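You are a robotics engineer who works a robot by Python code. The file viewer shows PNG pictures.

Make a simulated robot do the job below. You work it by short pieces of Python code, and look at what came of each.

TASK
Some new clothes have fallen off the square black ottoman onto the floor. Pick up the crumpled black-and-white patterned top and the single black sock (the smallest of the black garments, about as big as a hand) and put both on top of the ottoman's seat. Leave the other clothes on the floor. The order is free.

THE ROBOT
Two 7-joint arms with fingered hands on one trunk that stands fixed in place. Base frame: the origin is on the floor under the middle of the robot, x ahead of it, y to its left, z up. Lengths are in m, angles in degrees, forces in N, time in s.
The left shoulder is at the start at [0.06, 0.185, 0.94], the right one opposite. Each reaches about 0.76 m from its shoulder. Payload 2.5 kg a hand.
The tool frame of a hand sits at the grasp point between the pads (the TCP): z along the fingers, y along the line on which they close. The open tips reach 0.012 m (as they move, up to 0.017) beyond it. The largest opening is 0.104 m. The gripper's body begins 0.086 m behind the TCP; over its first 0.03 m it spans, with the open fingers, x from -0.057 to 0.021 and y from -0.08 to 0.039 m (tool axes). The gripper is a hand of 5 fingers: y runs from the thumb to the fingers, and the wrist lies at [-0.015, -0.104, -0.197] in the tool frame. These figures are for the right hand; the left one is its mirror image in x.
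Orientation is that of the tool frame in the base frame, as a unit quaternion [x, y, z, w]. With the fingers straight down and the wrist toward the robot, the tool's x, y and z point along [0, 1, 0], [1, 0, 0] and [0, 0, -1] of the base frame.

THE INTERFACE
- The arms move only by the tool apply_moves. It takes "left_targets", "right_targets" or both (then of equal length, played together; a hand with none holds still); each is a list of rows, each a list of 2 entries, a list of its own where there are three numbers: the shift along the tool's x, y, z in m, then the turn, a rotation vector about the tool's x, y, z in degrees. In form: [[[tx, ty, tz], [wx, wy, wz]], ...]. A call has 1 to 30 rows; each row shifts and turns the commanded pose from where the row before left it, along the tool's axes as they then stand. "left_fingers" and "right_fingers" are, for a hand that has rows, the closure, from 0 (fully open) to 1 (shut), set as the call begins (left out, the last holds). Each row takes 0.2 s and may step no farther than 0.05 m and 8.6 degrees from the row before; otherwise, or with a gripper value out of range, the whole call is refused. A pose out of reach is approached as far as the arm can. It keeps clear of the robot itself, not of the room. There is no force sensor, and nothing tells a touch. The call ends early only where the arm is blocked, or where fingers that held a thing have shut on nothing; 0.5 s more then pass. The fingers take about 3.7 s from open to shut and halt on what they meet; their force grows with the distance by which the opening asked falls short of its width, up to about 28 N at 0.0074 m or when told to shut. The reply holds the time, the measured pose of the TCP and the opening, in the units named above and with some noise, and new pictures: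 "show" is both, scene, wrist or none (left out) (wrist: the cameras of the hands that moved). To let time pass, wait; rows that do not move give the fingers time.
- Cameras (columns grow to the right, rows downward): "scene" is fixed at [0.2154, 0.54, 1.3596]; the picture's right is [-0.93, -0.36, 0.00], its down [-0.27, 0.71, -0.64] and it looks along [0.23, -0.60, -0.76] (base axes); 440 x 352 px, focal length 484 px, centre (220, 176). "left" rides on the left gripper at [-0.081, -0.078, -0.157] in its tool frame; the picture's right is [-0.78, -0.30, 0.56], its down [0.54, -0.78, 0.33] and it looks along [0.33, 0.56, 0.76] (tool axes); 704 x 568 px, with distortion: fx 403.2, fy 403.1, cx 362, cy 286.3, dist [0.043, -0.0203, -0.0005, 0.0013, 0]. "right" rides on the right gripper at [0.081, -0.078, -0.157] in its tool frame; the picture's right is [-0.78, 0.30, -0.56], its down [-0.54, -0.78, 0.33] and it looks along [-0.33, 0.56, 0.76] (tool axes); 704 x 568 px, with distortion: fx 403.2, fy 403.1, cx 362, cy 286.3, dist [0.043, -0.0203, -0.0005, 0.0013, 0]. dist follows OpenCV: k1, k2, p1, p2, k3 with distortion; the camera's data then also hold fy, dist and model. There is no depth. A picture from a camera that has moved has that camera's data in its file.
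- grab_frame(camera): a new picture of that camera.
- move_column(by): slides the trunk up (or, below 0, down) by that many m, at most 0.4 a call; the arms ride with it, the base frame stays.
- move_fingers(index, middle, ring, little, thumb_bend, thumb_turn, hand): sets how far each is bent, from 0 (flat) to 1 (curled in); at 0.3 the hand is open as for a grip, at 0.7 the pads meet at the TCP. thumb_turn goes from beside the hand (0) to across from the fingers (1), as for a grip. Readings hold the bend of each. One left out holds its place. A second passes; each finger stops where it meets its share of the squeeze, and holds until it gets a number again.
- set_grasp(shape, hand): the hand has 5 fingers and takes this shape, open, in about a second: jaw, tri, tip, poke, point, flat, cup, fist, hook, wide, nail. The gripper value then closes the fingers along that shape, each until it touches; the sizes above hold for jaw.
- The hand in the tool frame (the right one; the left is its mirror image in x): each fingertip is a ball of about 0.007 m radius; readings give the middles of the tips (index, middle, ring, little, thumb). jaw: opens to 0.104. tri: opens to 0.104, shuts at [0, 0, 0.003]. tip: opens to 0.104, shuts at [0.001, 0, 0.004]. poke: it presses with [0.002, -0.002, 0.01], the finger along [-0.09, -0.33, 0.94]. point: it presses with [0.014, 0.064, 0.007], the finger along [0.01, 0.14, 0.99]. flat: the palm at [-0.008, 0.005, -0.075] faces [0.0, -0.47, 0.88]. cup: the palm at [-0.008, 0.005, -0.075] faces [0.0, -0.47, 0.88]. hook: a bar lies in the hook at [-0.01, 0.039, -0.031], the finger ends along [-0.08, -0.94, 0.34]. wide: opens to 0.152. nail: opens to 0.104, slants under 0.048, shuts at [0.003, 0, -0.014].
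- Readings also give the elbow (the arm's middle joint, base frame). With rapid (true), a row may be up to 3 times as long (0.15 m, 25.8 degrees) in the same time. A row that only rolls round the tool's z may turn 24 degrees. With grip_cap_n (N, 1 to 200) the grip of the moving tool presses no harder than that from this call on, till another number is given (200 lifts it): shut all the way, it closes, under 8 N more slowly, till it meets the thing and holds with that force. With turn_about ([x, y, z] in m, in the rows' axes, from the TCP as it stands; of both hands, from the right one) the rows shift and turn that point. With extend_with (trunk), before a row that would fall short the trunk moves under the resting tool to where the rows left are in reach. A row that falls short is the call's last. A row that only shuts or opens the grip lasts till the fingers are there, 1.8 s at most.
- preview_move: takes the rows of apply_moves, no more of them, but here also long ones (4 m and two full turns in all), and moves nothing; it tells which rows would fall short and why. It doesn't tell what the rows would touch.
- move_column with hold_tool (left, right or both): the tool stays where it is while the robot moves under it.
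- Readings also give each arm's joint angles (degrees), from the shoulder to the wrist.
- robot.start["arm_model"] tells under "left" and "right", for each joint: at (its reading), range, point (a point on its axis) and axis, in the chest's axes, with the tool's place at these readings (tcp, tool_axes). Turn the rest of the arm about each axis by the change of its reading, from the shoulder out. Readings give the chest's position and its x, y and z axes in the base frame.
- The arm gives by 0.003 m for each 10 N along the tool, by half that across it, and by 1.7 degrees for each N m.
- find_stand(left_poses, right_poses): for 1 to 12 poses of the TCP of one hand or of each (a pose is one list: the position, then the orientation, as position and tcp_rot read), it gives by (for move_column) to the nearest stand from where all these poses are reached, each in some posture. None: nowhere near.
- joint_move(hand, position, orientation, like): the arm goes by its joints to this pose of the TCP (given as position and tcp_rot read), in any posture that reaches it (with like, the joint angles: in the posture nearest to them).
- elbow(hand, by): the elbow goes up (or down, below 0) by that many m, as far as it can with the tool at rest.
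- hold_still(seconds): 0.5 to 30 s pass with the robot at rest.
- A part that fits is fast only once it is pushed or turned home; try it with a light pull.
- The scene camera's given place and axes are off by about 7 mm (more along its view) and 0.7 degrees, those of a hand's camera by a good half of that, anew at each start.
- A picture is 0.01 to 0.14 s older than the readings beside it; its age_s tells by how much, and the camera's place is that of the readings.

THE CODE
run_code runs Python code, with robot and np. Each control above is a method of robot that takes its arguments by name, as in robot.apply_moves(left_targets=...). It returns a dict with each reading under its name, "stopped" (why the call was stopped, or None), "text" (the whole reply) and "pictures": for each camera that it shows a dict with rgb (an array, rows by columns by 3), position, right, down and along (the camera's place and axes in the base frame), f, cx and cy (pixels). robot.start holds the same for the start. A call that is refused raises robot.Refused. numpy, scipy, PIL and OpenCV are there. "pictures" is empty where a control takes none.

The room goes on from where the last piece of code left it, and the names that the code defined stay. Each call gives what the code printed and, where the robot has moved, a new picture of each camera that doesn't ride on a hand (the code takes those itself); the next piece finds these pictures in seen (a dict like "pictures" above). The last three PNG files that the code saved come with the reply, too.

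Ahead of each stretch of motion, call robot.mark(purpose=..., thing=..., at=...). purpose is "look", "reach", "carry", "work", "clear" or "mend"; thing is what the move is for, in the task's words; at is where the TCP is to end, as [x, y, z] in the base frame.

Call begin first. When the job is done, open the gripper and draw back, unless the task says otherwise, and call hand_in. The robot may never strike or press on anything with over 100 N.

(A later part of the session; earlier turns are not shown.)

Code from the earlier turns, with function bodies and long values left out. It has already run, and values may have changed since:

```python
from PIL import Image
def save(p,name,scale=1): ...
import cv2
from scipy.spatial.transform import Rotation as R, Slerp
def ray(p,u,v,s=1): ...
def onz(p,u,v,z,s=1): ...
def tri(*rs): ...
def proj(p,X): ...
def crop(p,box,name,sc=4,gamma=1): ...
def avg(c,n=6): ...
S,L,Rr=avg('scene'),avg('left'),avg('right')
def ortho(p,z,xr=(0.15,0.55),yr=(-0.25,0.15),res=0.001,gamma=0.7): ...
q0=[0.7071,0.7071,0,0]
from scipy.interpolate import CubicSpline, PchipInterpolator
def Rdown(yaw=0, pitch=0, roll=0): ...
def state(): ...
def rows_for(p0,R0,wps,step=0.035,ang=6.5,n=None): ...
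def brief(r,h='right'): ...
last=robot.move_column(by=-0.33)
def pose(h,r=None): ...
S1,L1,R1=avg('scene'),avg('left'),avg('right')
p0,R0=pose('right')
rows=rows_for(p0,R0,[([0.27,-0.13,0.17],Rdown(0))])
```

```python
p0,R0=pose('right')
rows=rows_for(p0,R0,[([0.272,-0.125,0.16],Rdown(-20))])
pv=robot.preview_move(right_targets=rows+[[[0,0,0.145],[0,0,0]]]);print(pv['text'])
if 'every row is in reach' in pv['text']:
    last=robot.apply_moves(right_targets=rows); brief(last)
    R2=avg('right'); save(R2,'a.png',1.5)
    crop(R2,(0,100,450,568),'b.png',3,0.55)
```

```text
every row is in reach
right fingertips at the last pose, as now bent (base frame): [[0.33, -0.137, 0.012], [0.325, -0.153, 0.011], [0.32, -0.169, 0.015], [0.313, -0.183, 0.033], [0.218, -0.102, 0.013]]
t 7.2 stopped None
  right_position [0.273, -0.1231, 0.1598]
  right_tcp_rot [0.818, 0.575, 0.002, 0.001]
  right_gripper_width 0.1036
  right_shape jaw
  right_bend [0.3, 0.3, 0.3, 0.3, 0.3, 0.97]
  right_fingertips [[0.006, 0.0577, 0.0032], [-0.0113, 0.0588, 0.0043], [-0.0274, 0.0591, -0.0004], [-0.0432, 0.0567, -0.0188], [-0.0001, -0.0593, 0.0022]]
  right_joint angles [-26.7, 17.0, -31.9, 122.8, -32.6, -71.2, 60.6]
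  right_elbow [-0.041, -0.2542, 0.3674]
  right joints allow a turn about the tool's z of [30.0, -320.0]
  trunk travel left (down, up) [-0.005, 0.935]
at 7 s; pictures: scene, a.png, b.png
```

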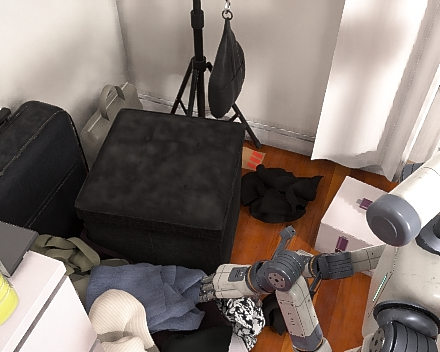

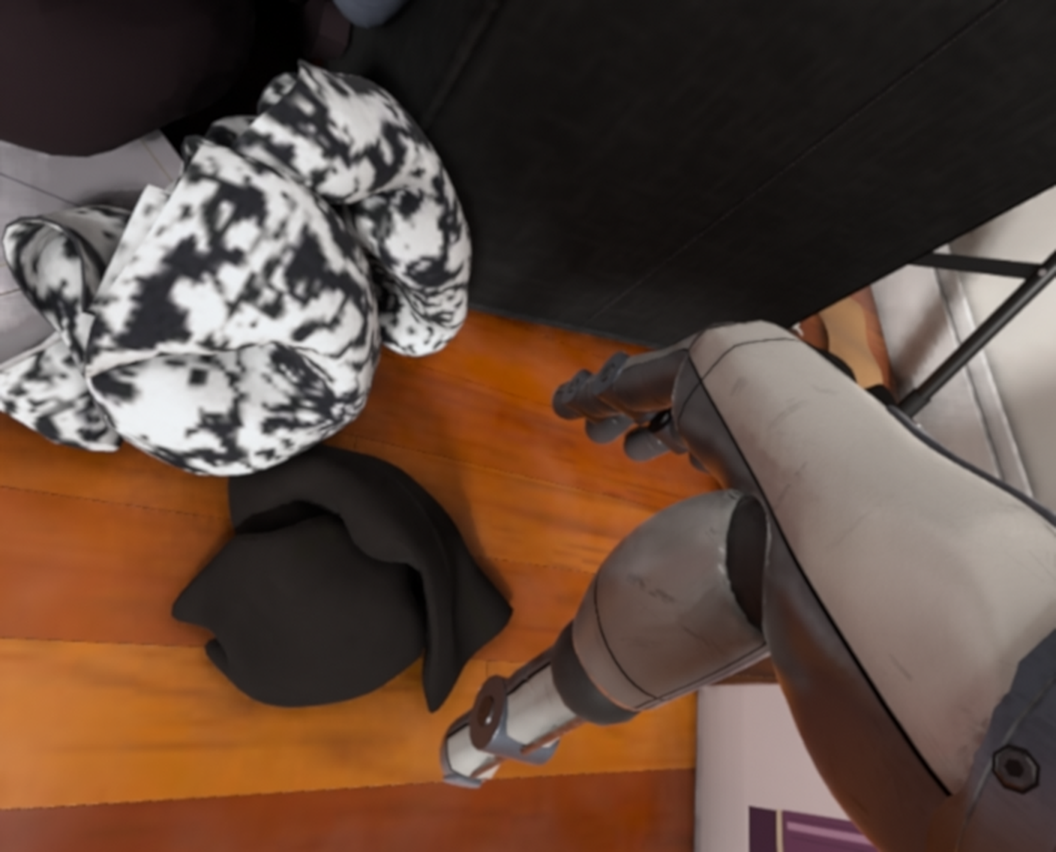

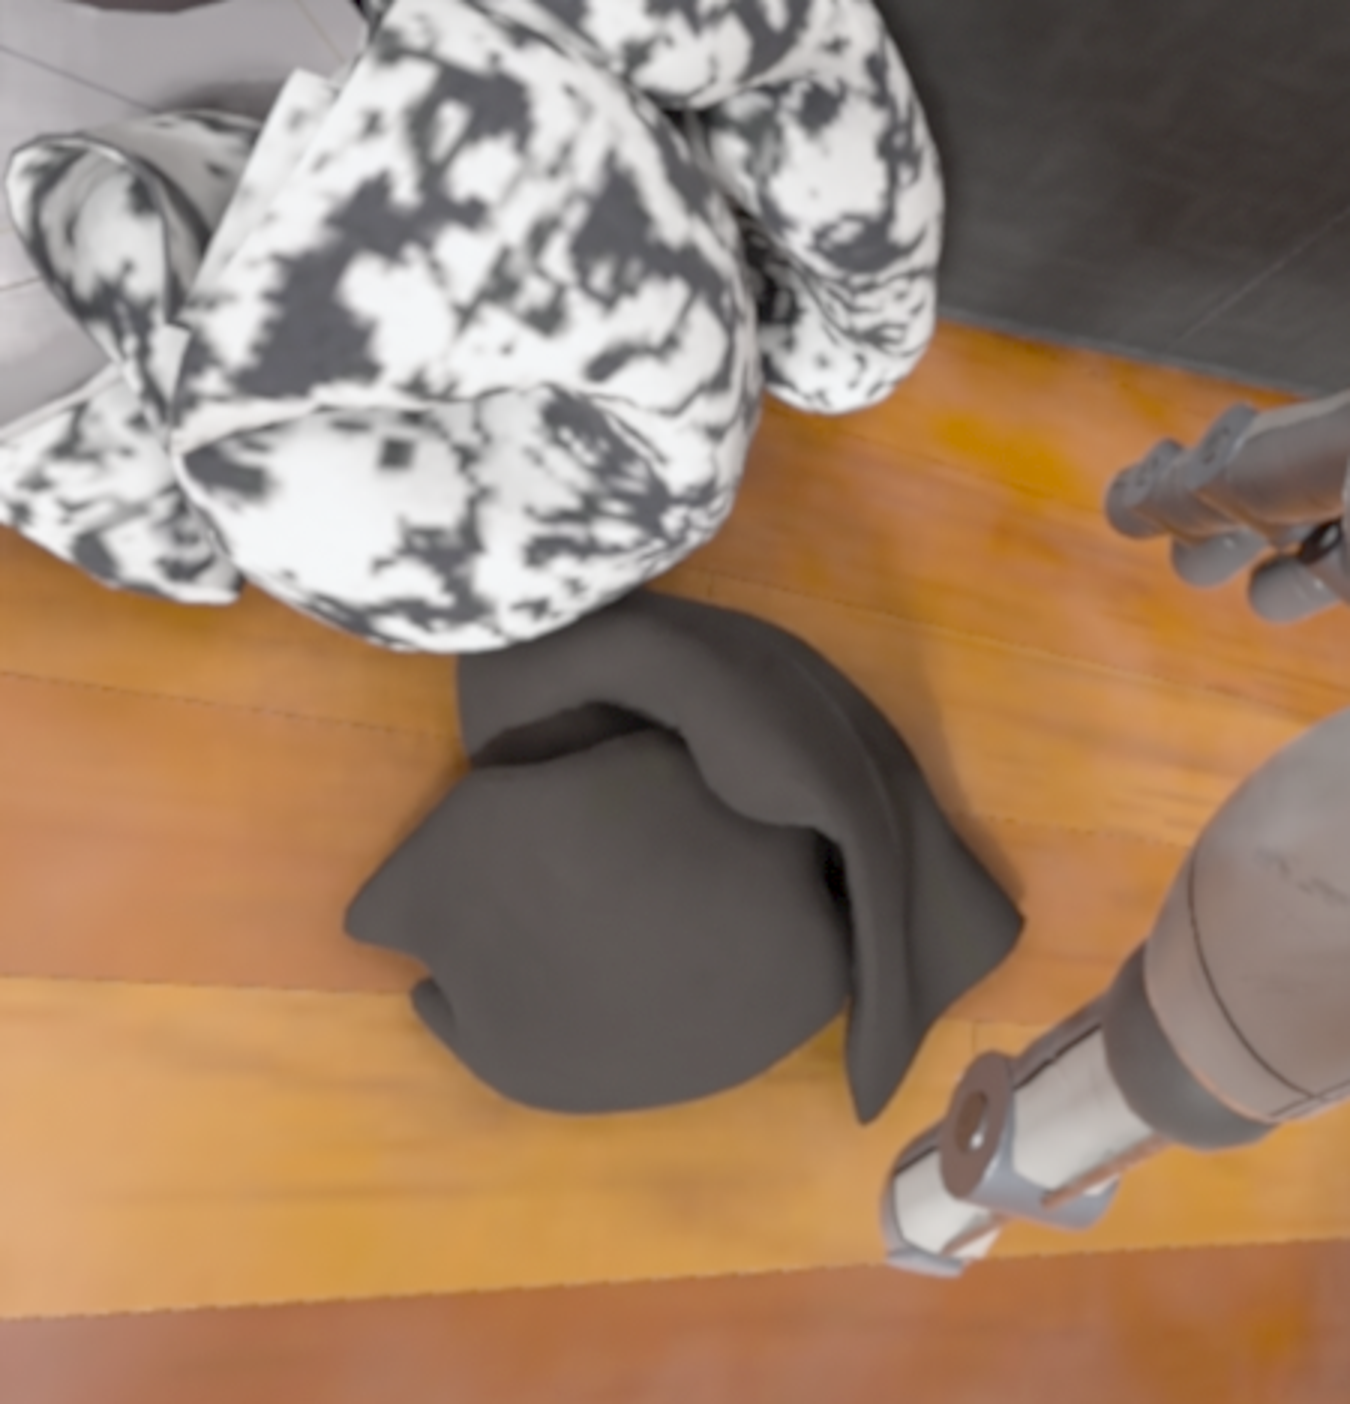

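```python
from scipy.optimize import least_squares
def sc(u,v): return (S,'s',(u+.5)/8-.5+180,(v+.5)/8-.5+250,1)
obs={
'b1':[(S,'s',560,558,3),(Rr,'r',259,270,1.5),(L,'l',933,220,1.5)],
'b2':[(S,'s',390,534,3),(Rr,'r',319,157,1.5),(L,'l',795,142,1.5)],
'b3':[(S,'s',598,435,3),(Rr,'r',422,352,1.5)],
'A':[sc(885,282),(Rr,'r',55,674,1.5),(R1,'r',35,657,1.5),(R2,'r',512,612,1.5)],
'B':[sc(992,418),(R2,'r',432,712,1.5)],
'C':[sc(808,685),(R2,'r',172,613,1.5)],
'sq':[sc(577,655),(R2,'r',198,376,1.5)],
'seamb':[(Rr,'r',228,520,1.5),(R1,'r',287,438,1.5),(R2,'r',592,320,1.5)],
'seamt':[(Rr,'r',287,443,1.5),(R1,'r',455,225,1.5)],
'dark':[(S,'s',695,982,3),(L,'l',845,645,1.5),(L1,'l',725,603,1.5)],
'blue':[(S,'s',615,937,3),(L,'l',802,568,1.5),(L1,'l',663,468,1.5)],
'pinch':[(R2,'r',88,372,1.5),(L1,'l',918,657,1.5),(L,'l',545/4+500,672/4+280,1)],
'rim1':[sc(825,402),(R2,'r',412,565,1.5)],
'rim2':[sc(745,478),(R2,'r',335,512,1.5)],
}
def corr(p,x):
    M=np.stack([p['right'],p['down'],p['along']],1); q=dict(p)
    q['position']=p['position']+M@x[:3]; M2=M@R.from_rotvec(x[3:]).as_matrix()
    q['right'],q['down'],q['along']=M2.T; return q
names=list(obs); X0=np.array([tri(*[ray(o[0],*o[2:]) for o in obs[n]])[0] for n in names])
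ix={'s':0,'l':1,'r':2}
def res(v):
    C=v[:18].reshape(3,6); X=v[18:].reshape(-1,3); r=[]
    for n,x in zip(names,X):
        for p,c,u,w,s in obs[n]:
            r+=list((proj(corr(p,C[ix[c]]),x)[0]-[(u+.5)/s-.5,(w+.5)/s-.5])/(0.7 if c=='s' else 1.2))
    sig=np.array([[.005,.005,.008]+[.008]*3,[.003]*3+[.005]*3,[.003]*3+[.005]*3])
    return np.r_[r,(C/sig).ravel()]
sol=least_squares(res,np.r_[np.zeros(18),X0.ravel()],loss='soft_l1',x_scale=0.01)
CC=sol.x[:18].reshape(3,6);print(CC,np.abs(sol.fun).max(),sol.fun.std())
for n,x in zip(names,sol.x[18:].reshape(-1,3)):print(n,x)
Sc,R2c,L1c,Lc=corr(S,CC[0]),corr(R2,CC[2]),corr(L1,CC[1]),corr(L,CC[1])
Image.fromarray(np.hstack([ortho(p,0.02,xr=(0.17,0.42),yr=(-0.24,0.03),res=0.0004,gamma=0.55) for p in (Sc,R2c)])).save('a.png')
Image.fromarray(np.hstack([ortho(p,0.07,xr=(0.25,0.53),yr=(-0.17,0.09),res=0.0005,gamma=0.8) for p in (Sc,L1c,R2c)])).save('b.png')
```

```text
[[-0.0016 -0.0009  0.0078  0.0072 -0.0035  0.0025]
 [-0.0022  0.0067  0.0002 -0.0016 -0.0013  0.0008]
 [ 0.0008  0.0001 -0.      0.0005 -0.0012 -0.0042]] 12.041114170718044 1.3676875810998825
b1 [ 0.5819 -0.1647  0.3997]
b2 [ 0.7306 -0.1391  0.3972]
b3 [ 0.6083 -0.3125  0.3989]
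A [ 0.2754 -0.2065  0.0019]
B [ 0.2232 -0.1284  0.0752]
C [ 0.2589 -0.037   0.0154]
sq [ 0.3438 -0.0221  0.0611]
seamb [ 0.4888 -0.2579  0.0178]
seamt [ 0.4895 -0.2605  0.3354]
dark [0.3723 0.0671 0.2042]
blue [0.4462 0.0607 0.2214]
pinch [0.3274 0.0088 0.0787]
rim1 [ 0.2806 -0.1189  0.0627]
rim2 [ 0.2998 -0.0842  0.0569]
at 7 s; pictures: a.png, b.png
```

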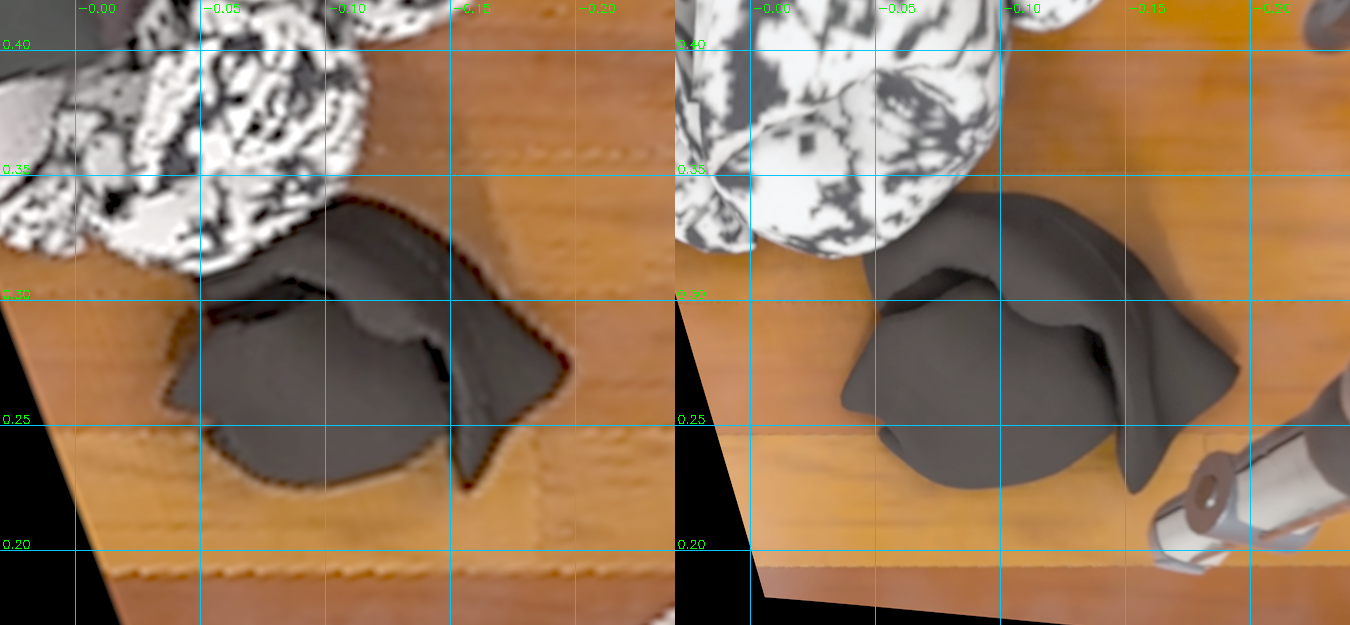

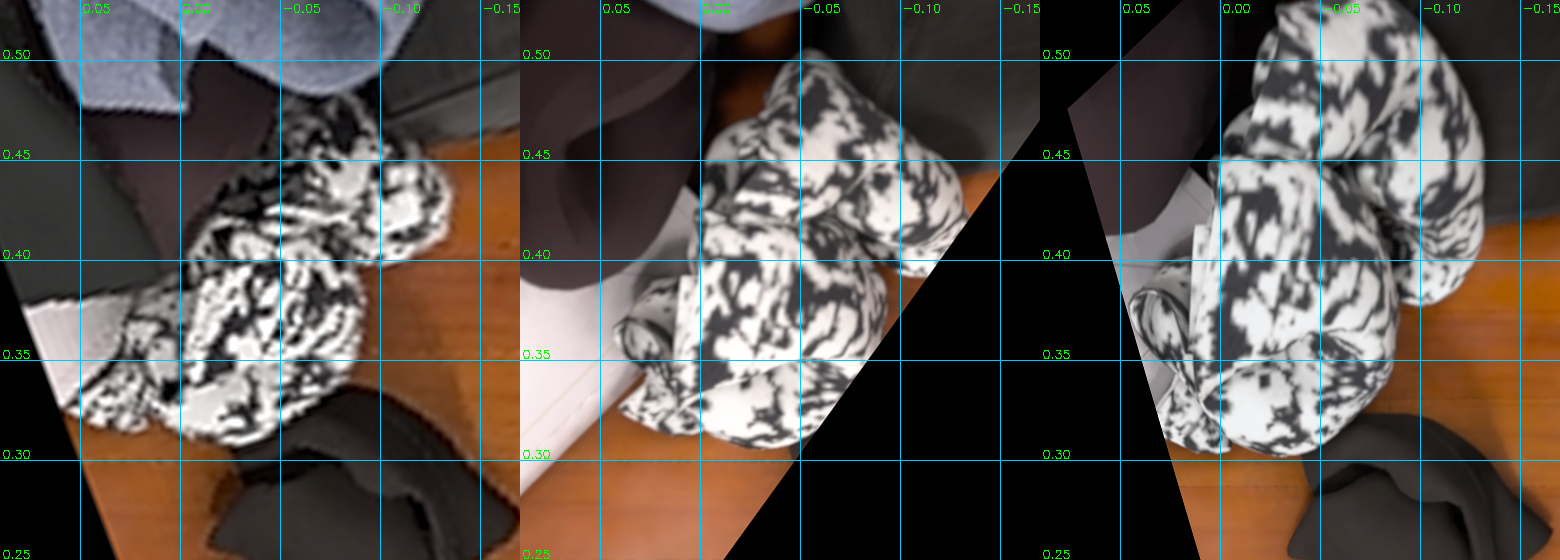

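```python
G=np.array([0.276,-0.108,0.019])
robot.mark(purpose='reach',thing='black sock',at=G.tolist())
last=robot.set_grasp(shape='wide',hand='right'); brief(last)
p0,R0=pose('right')
rows=rows_for(p0,R0,[([G[0],G[1],0.08],Rdown(-25)),(G,Rdown(-25))],step=0.025)
pv=robot.preview_move(right_targets=rows);print(pv['text'])
if 'every row is in reach' in pv['text']:
    last=robot.apply_moves(right_targets=rows); brief(last)
    R3=avg('right'); crop(R3,(0,0,704,568),'a.png',2,0.65)
```

```text
t 8.1 stopped None
  right_position [0.2732, -0.1235, 0.1602]
  right_tcp_rot [0.818, 0.575, 0.002, 0.001]
  right_gripper_width 0.151
  right_shape wide
  right_bend [0.15, 0.16, 0.14, 0.05, 0.0, 1.0]
  right_fingertips [[0.0059, 0.0819, -0.0134], [-0.011, 0.0819, -0.0119], [-0.0285, 0.0813, -0.0153], [-0.044, 0.0741, -0.0323], [0.0003, -0.0842, -0.0155]]
  right_joint angles [-26.7, 17.0, -31.8, 122.9, -32.5, -71.2, 60.5]
  right_elbow [-0.041, -0.2542, 0.3674]
  trunk travel left (down, up) [-0.005, 0.935]
every row is in reach
right fingertips at the last pose, as now bent (base frame): [[0.353, -0.137, 0.032], [0.346, -0.152, 0.031], [0.338, -0.168, 0.033], [0.324, -0.179, 0.051], [0.201, -0.072, 0.034]]
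t 10.0 stopped None
  right_position [0.275, -0.1071, 0.0182]
  right_tcp_rot [0.845, 0.534, -0.001, -0.003]
  right_gripper_width 0.1515
  right_shape wide
  right_bend [0.14, 0.16, 0.13, 0.02, 0.0, 1.0]
  right_fingertips [[0.0059, 0.0819, -0.0134], [-0.0109, 0.0829, -0.0128], [-0.0272, 0.0829, -0.0168], [-0.0448, 0.0748, -0.0346], [-0.0002, -0.0826, -0.0149]]
  right_joint angles [-14.7, 11.5, -39.9, 82.5, -42.7, -55.7, 88.8]
  right_elbow [0.0069, -0.2262, 0.3451]
  right joints allow a turn about the tool's z of [30.0, -360.0]
  trunk travel left (down, up) [-0.005, 0.935]
at 10 s; pictures: scene, a.png
```

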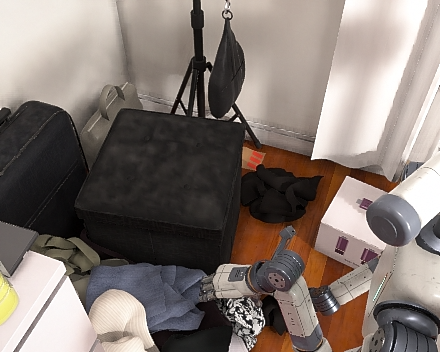

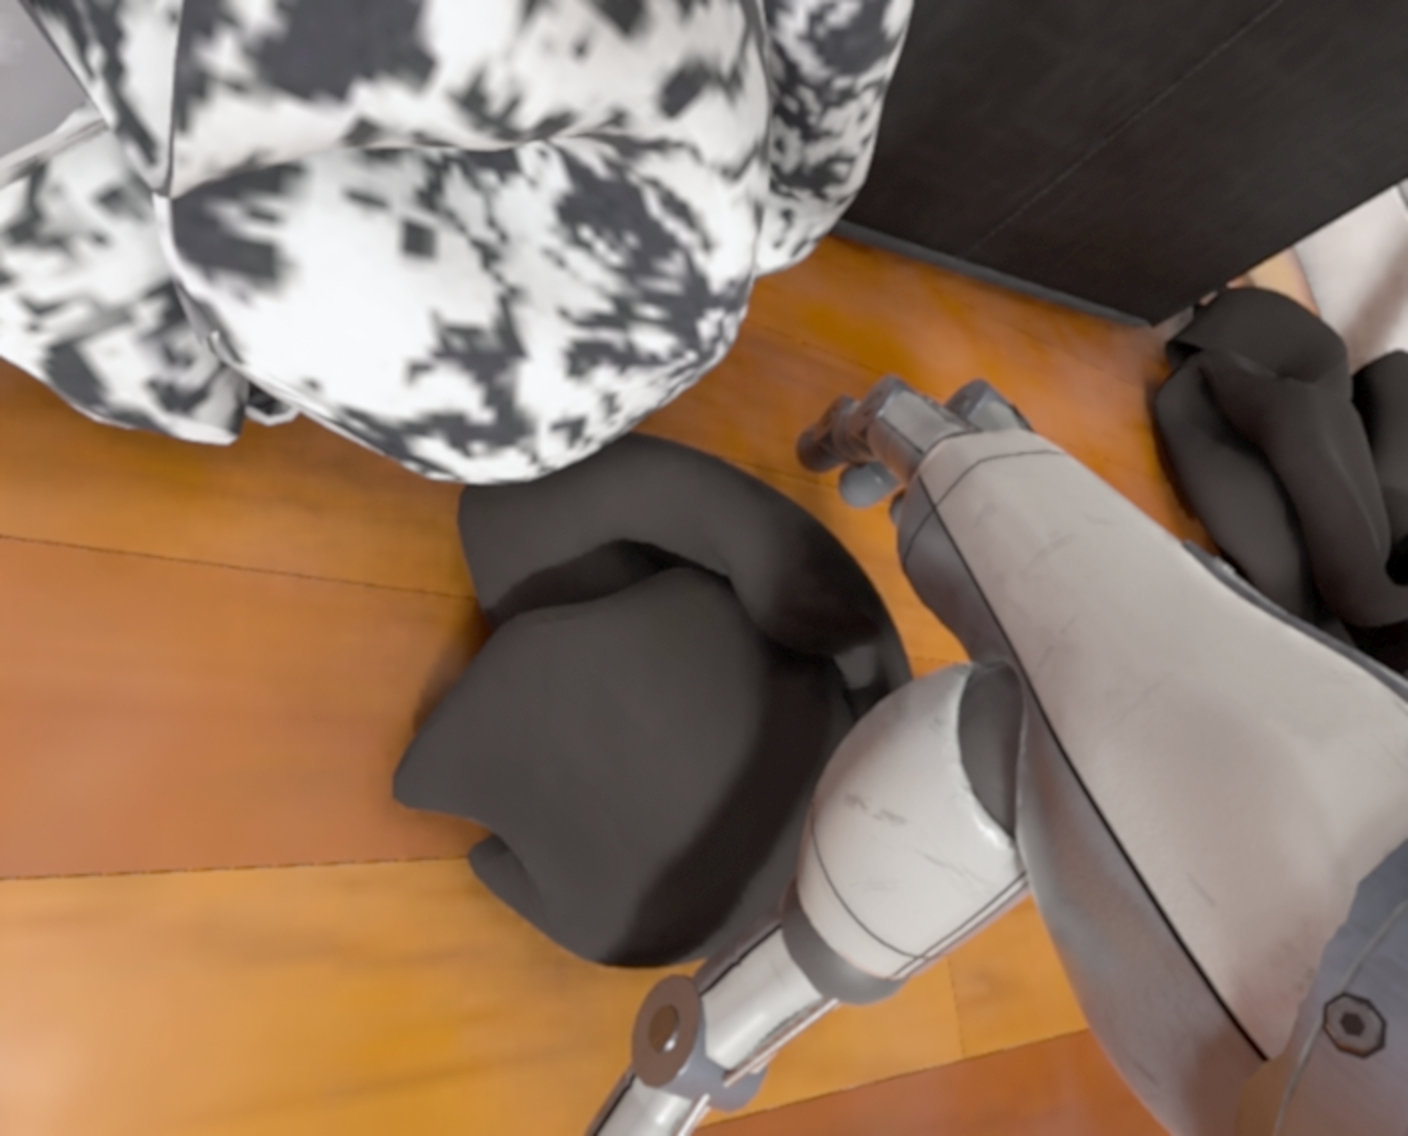

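```python
R3c=corr(R3,CC[2])
print('C',tri(ray(R2c,172,613,1.5),ray(R3c,393,790,2)))
print('rim2',tri(ray(R2c,335,512,1.5),ray(R3c,722,575,2)))
print('sq',tri(ray(R2c,198,376,1.5),ray(R3c,418,238,2)))
print('pinch',tri(ray(R2c,88,372,1.5),ray(R3c,165,197,2)))
Z=[[0,0,0],[0,0,0]]
last=robot.apply_moves(right_targets=[Z],right_fingers=1.0); brief(last)
R4=avg('right',2); crop(R4,(0,0,704,568),'a.png',2,0.65)
```

```text
C (array([ 0.2597, -0.0369,  0.0147]), [0.0007, 0.0007])
rim2 (array([ 0.2985, -0.0852,  0.0552]), [0.0018, 0.0018])
sq (array([ 0.3421, -0.0224,  0.0652]), [0.0002, 0.0002])
pinch (array([0.3329, 0.0103, 0.0654]), [0.0002, 0.0002])
t 15.5 stopped None
  right_position [0.2749, -0.1076, 0.0181]
  right_tcp_rot [0.845, 0.534, -0.001, -0.003]
  right_gripper_width 0.0479
  right_shape wide
  right_bend [0.32, 0.68, 0.71, 0.72, 0.52, 1.0]
  right_fingertips [[0.0065, 0.056, 0.0039], [-0.0112, 0.0084, 0.0053], [-0.0287, 0.0016, 0.0007], [-0.0416, 0.0025, -0.0118], [0.0006, -0.0361, 0.0029]]
  right_joint angles [-14.7, 11.5, -39.8, 82.5, -42.7, -55.7, 88.8]
  right_elbow [0.0069, -0.2262, 0.3451]
  right joints allow a turn about the tool's z of [30.0, -360.0]
  trunk travel left (down, up) [-0.005, 0.935]
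at 16 s; pictures: scene, a.png
```

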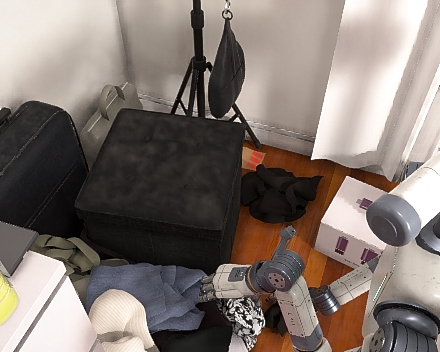

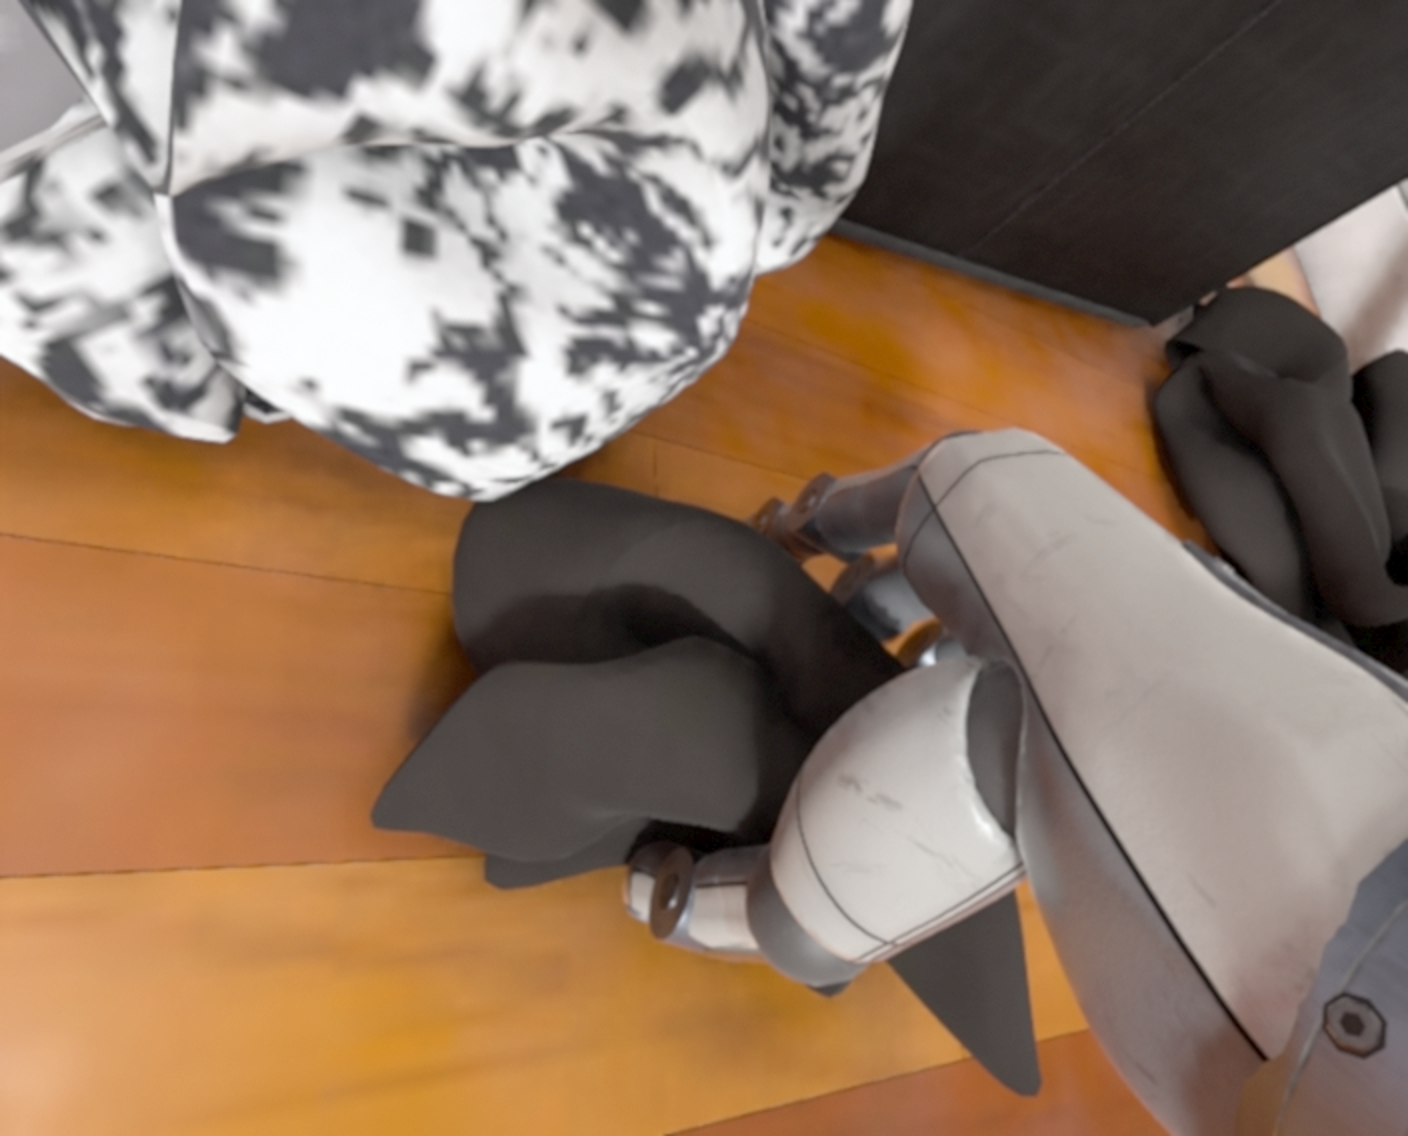

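```python
R1c=corr(R1,CC[2]);Rrc=corr(Rr,CC[2])
print('bag bottom',tri(ray(Sc,655,352,3),ray(Rrc,537,452,1.5)))
print('ring',tri(ray(Sc,682,10,3),ray(Rrc,865,375,1.5)))
for uv in [(815,275),(900,218),(1000,168),(1056,150)]:
    o,d=ray(R1c,*uv,1.5); print('bag edge',[o+d*(x-o[0])/d[0] for x in (0.55,0.6,0.65)])
p0,R0=pose('right')
for pitch in (0,15,25,35):
    rows=rows_for(p0,R0,[([0.27,-0.135,0.12],Rdown(-20)),([0.33,-0.24,0.38],Rdown(-8,pitch*.6)),([0.42,-0.28,0.51],Rdown(0,pitch)),([0.56,-0.30,0.51],Rdown(0,pitch)),([0.60,-0.30,0.44],Rdown(0,pitch))])
    print(pitch,len(rows),robot.preview_move(right_targets=rows)['text'])
```

```text
bag bottom (array([ 0.6168, -0.4795,  0.3554]), [0.0005, 0.0005])
ring (array([ 0.6216, -0.5641,  0.6795]), [0.0039, 0.0039])
bag edge [array([ 0.55  , -0.4214,  0.4076]), array([ 0.6   , -0.4519,  0.3832]), array([ 0.65  , -0.4824,  0.3588])]
bag edge [array([ 0.55  , -0.4179,  0.4527]), array([ 0.6   , -0.4478,  0.4364]), array([ 0.65  , -0.4777,  0.42  ])]
bag edge [array([ 0.55  , -0.4218,  0.4909]), array([ 0.6   , -0.4523,  0.4813]), array([ 0.65  , -0.4829,  0.4717])]
bag edge [array([ 0.55  , -0.4276,  0.5075]), array([ 0.6   , -0.4592,  0.5008]), array([ 0.65  , -0.4908,  0.4942])]
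0 24 right hand would fall short: row 8, 9, 10, 11, 12, 13, 14, 15 (row 8: joint 4 at its end (1 is at the shoulder); short by 0.004 m and 0.0 degrees; another posture of the arm reaches the last pose; with extend_with the robot looks for a place from which the rows are in reach)
right fingertips at the last pose, as now bent (base frame): [[0.628, -0.293, 0.437], [0.611, -0.313, 0.433], [0.611, -0.327, 0.44], [0.612, -0.342, 0.453], [0.592, -0.295, 0.44]]
15 24 right hand would fall short: row 8, 9, 10, 11, 12, 13, 14, 15 (row 8: joint 4 at its end (1 is at the shoulder); short by 0.006 m and 0.0 degrees; another posture of the arm reaches the last pose; with extend_with the robot looks for a place from which the rows are in reach)
right fingertips at the last pose, as now bent (base frame): [[0.628, -0.293, 0.444], [0.613, -0.313, 0.436], [0.611, -0.327, 0.443], [0.609, -0.342, 0.456], [0.593, -0.295, 0.438]]
25 24 right hand would fall short: row 8, 9, 10, 11, 12, 13, 14, 15 (row 8: joint 4 at its end (1 is at the shoulder); short by 0.005 m and 0.0 degrees; another posture of the arm reaches the last pose; with extend_with the robot looks for a place from which the rows are in reach)
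right fingertips at the last pose, as now bent (base frame): [[0.627, -0.293, 0.449], [0.613, -0.313, 0.438], [0.61, -0.327, 0.444], [0.606, -0.342, 0.456], [0.593, -0.295, 0.436]]
35 24 right hand would fall short: row 9, 10, 11, 12, 13, 14, 15 (row 9: joint 4 at its end (1 is at the shoulder); short by 0.036 m and 3.0 degrees; another posture of the arm reaches the last pose; with extend_with the robot looks for a place from which the rows are in reach)
right fingertips at the last pose, as now bent (base frame): [[0.625, -0.293, 0.453], [0.614, -0.313, 0.44], [0.61, -0.327, 0.446], [0.603, -0.342, 0.457], [0.594, -0.295, 0.435]]
at 17 s; pictures: scene
```

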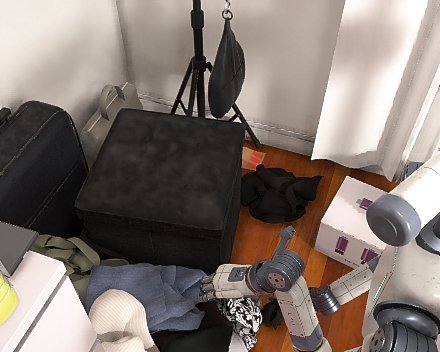

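```python
p0,R0=pose('right')
W=[([0.275,-0.135,0.10],Rdown(-22)),([0.315,-0.205,0.19],Rdown(-12)),([0.36,-0.28,0.31],Rdown(0)),([0.385,-0.305,0.46],Rdown(8)),([0.46,-0.305,0.52],Rdown(10)),([0.57,-0.305,0.50],Rdown(10)),([0.60,-0.305,0.43],Rdown(10))]
rows=rows_for(p0,R0,W)
pv=robot.preview_move(right_targets=rows);print(len(rows),pv['text'])
if 'every row is in reach' in pv['text']:
    robot.mark(purpose='carry',thing='black sock',at=[0.60,-0.305,0.43])
    last=robot.apply_moves(right_targets=rows_for(p0,R0,W[:2],step=0.028)); brief(last)
    R5=avg('right',1); crop(R5,(0,0,704,568),'a.png',2,0.65)
```

```text
24 every row is in reach
right fingertips at the last pose, as now bent (base frame): [[0.626, -0.293, 0.427], [0.613, -0.316, 0.423], [0.615, -0.33, 0.43], [0.619, -0.344, 0.443], [0.591, -0.302, 0.43]]
t 19.7 stopped None
  right_position [0.3155, -0.2045, 0.1901]
  right_tcp_rot [0.777, 0.629, 0.001, 0.0]
  right_gripper_width 0.011
  right_shape wide
  right_bend [0.54, 0.64, 0.69, 0.7, 0.67, 0.99]
  right_fingertips [[0.0051, 0.0282, 0.0037], [-0.0142, 0.0094, 0.0074], [-0.0276, 0.0082, 0.001], [-0.0426, 0.0093, -0.0121], [0.0064, -0.0066, 0.0011]]
  right_joint angles [-19.2, 43.2, -25.1, 127.9, -5.1, -67.7, 60.6]
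  right_elbow [0.0093, -0.3633, 0.4127]
  right joints allow a turn about the tool's z of [80.0, -60.0]
  trunk travel left (down, up) [-0.005, 0.935]
at 20 s; pictures: scene, a.png
```

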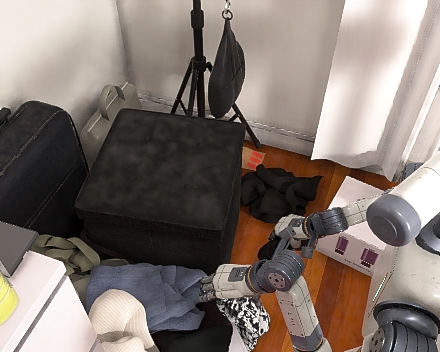

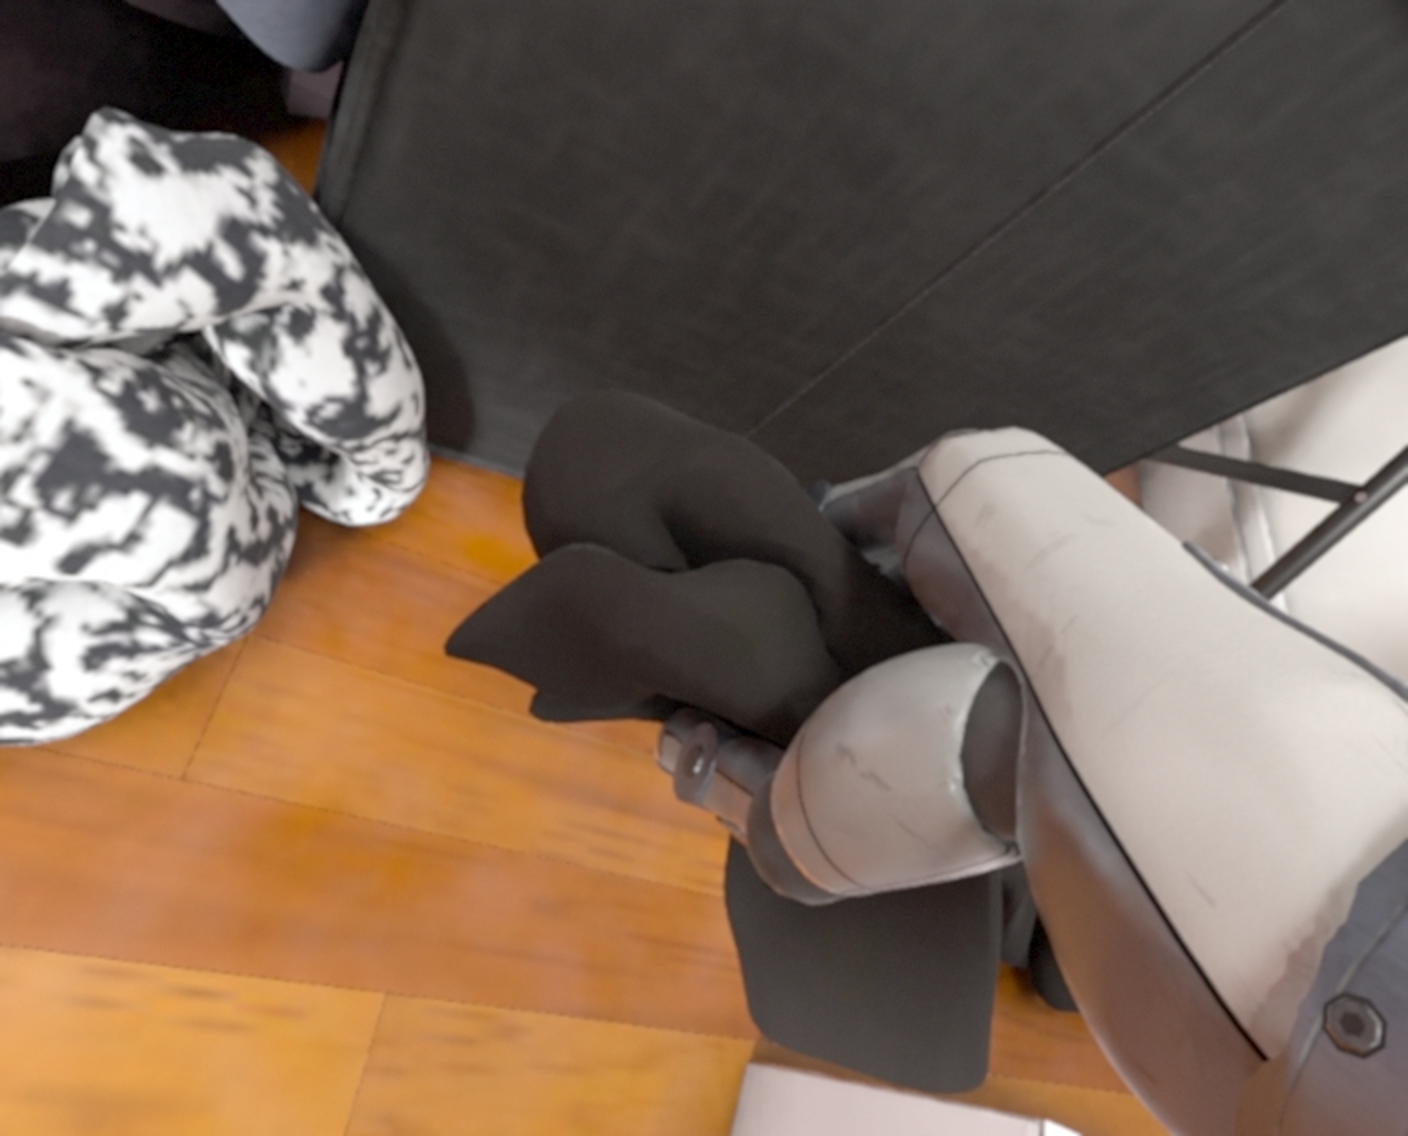

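```python
p0,R0=pose('right')
W=[([0.36,-0.28,0.31],Rdown(0)),([0.385,-0.305,0.45],Rdown(8)),([0.46,-0.305,0.51],Rdown(10)),([0.575,-0.30,0.49],Rdown(10)),([0.607,-0.30,0.43],Rdown(10))]
rows=rows_for(p0,R0,W)
pv=robot.preview_move(right_targets=rows);print(len(rows),pv['text'])
if 'every row is in reach' in pv['text']:
    robot.mark(purpose='carry',thing='black sock',at=[0.607,-0.30,0.43])
    last=robot.apply_moves(right_targets=rows); brief(last)
    R6=avg('right',2); crop(R6,(0,0,704,568),'a.png',2,0.6)
    S6=avg('scene',3); crop(S6,(0,0,440,352),'b.png',3,0.6)
```

```text
18 every row is in reach
right fingertips at the last pose, as now bent (base frame): [[0.635, -0.289, 0.426], [0.62, -0.311, 0.422], [0.621, -0.325, 0.429], [0.624, -0.34, 0.442], [0.6, -0.295, 0.429]]
t 23.7 stopped None
  right_position [0.6054, -0.2988, 0.4296]
  right_tcp_rot [0.644, 0.765, 0.0, 0.001]
  right_gripper_width 0.011
  right_shape wide
  right_bend [0.54, 0.65, 0.7, 0.7, 0.68, 0.98]
  right_fingertips [[0.0044, 0.0279, 0.0029], [-0.0138, 0.0089, 0.0079], [-0.0286, 0.007, 0.001], [-0.0426, 0.0093, -0.0121], [0.0089, -0.0041, 0.0009]]
  right_joint angles [-67.0, 135.6, 49.8, 64.2, 114.2, -40.0, 1.9]
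  right_elbow [0.2532, -0.364, 0.6785]
  right joints allow a turn about the tool's z of [50.0, 0.0]
  trunk travel left (down, up) [-0.005, 0.935]
at 24 s; pictures: scene, a.png, b.png
```

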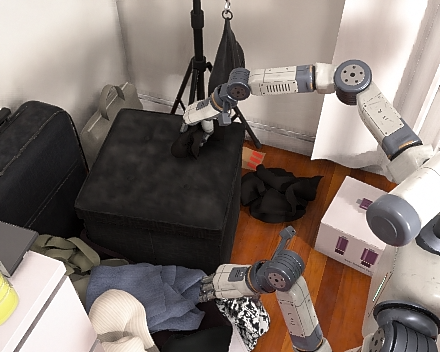

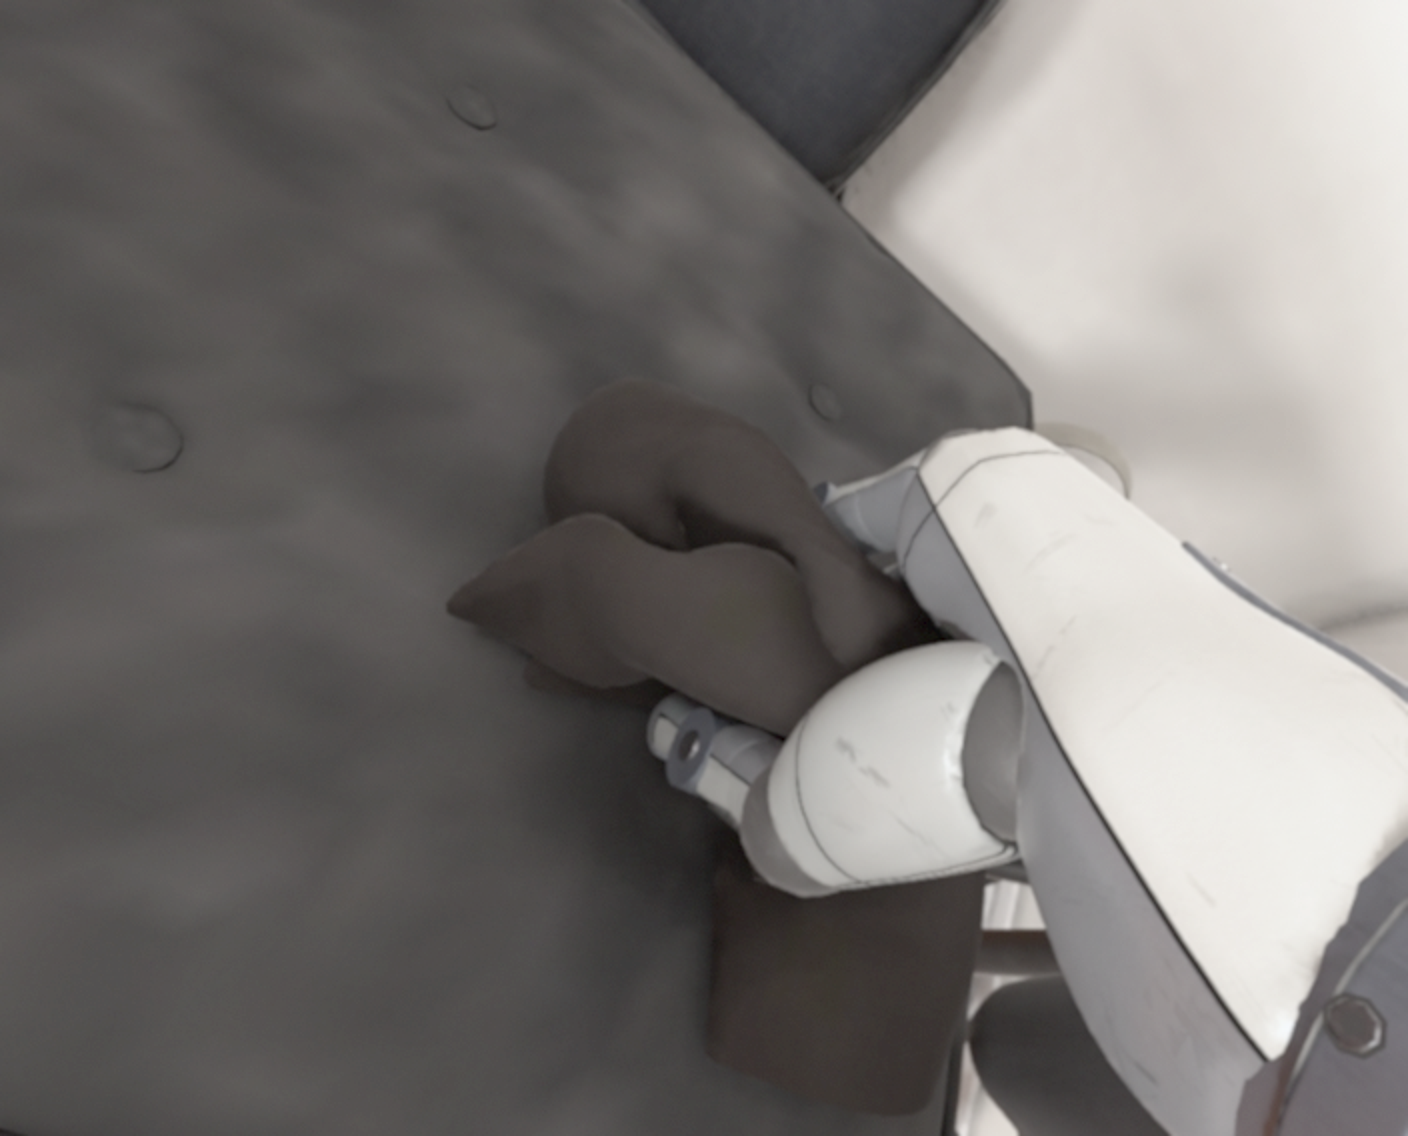

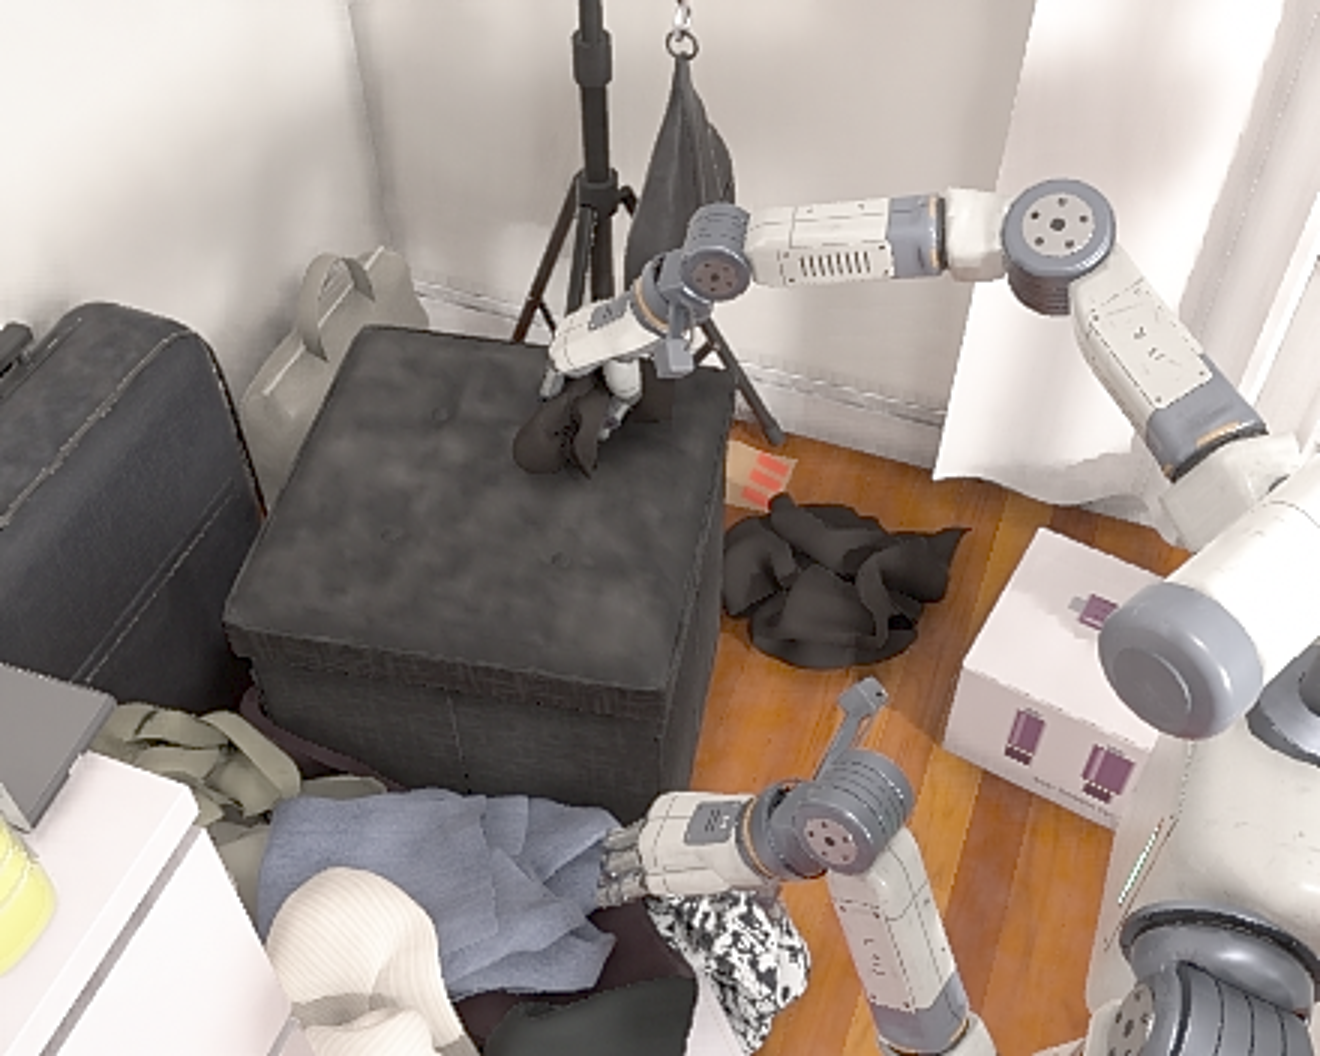

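```python
robot.mark(purpose='clear',thing='black sock',at=[0.55,-0.30,0.52])
last=robot.apply_moves(right_targets=[Z],right_fingers=0.12); brief(last)
if last['right_gripper_width']>0.10:
    p0,R0=pose('right')
    rows=rows_for(p0,R0,[([0.60,-0.30,0.49],Rdown(8)),([0.55,-0.30,0.52],Rdown(8))],step=0.03)
    last=robot.apply_moves(right_targets=rows); brief(last)
R7=avg('right',1); crop(R7,(0,0,704,568),'a.png',2,0.6)
S7=avg('scene',1); crop(S7,(0,0,440,352),'b.png',3,0.6)
```

```text
t 25.2 stopped None
  right_position [0.6063, -0.2998, 0.4308]
  right_tcp_rot [0.644, 0.765, -0.001, 0.001]
  right_gripper_width 0.1339
  right_shape wide
  right_bend [0.22, 0.22, 0.2, 0.1, 0.0, 1.0]
  right_fingertips [[0.0066, 0.0731, -0.0065], [-0.0106, 0.0736, -0.0063], [-0.0283, 0.0741, -0.0092], [-0.0427, 0.0709, -0.0297], [-0.0018, -0.0739, -0.0062]]
  right_joint angles [-66.8, 135.6, 49.7, 64.4, 114.1, -40.0, 2.0]
  right_elbow [0.2551, -0.3621, 0.68]
  right joints allow a turn about the tool's z of [50.0, 0.0]
  trunk travel left (down, up) [-0.005, 0.935]
t 26.7 stopped None
  right_position [0.5499, -0.3001, 0.5194]
  right_tcp_rot [0.653, 0.757, 0.001, 0.003]
  right_gripper_width 0.1341
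  right_shape wide
  right_bend [0.22, 0.22, 0.2, 0.1, 0.0, 1.0]
  right_fingertips [[0.0066, 0.0731, -0.0065], [-0.0106, 0.0736, -0.0063], [-0.0283, 0.0741, -0.0092], [-0.0427, 0.0709, -0.0297], [-0.0002, -0.0745, -0.0062]]
  right_joint angles [-46.3, 127.1, 45.5, 81.3, 107.9, -50.6, 12.1]
  right_elbow [0.195, -0.3898, 0.721]
  right joints allow a turn about the tool's z of [80.0, -60.0]
  trunk travel left (down, up) [-0.005, 0.935]
at 27 s; pictures: scene, a.png, b.png
```

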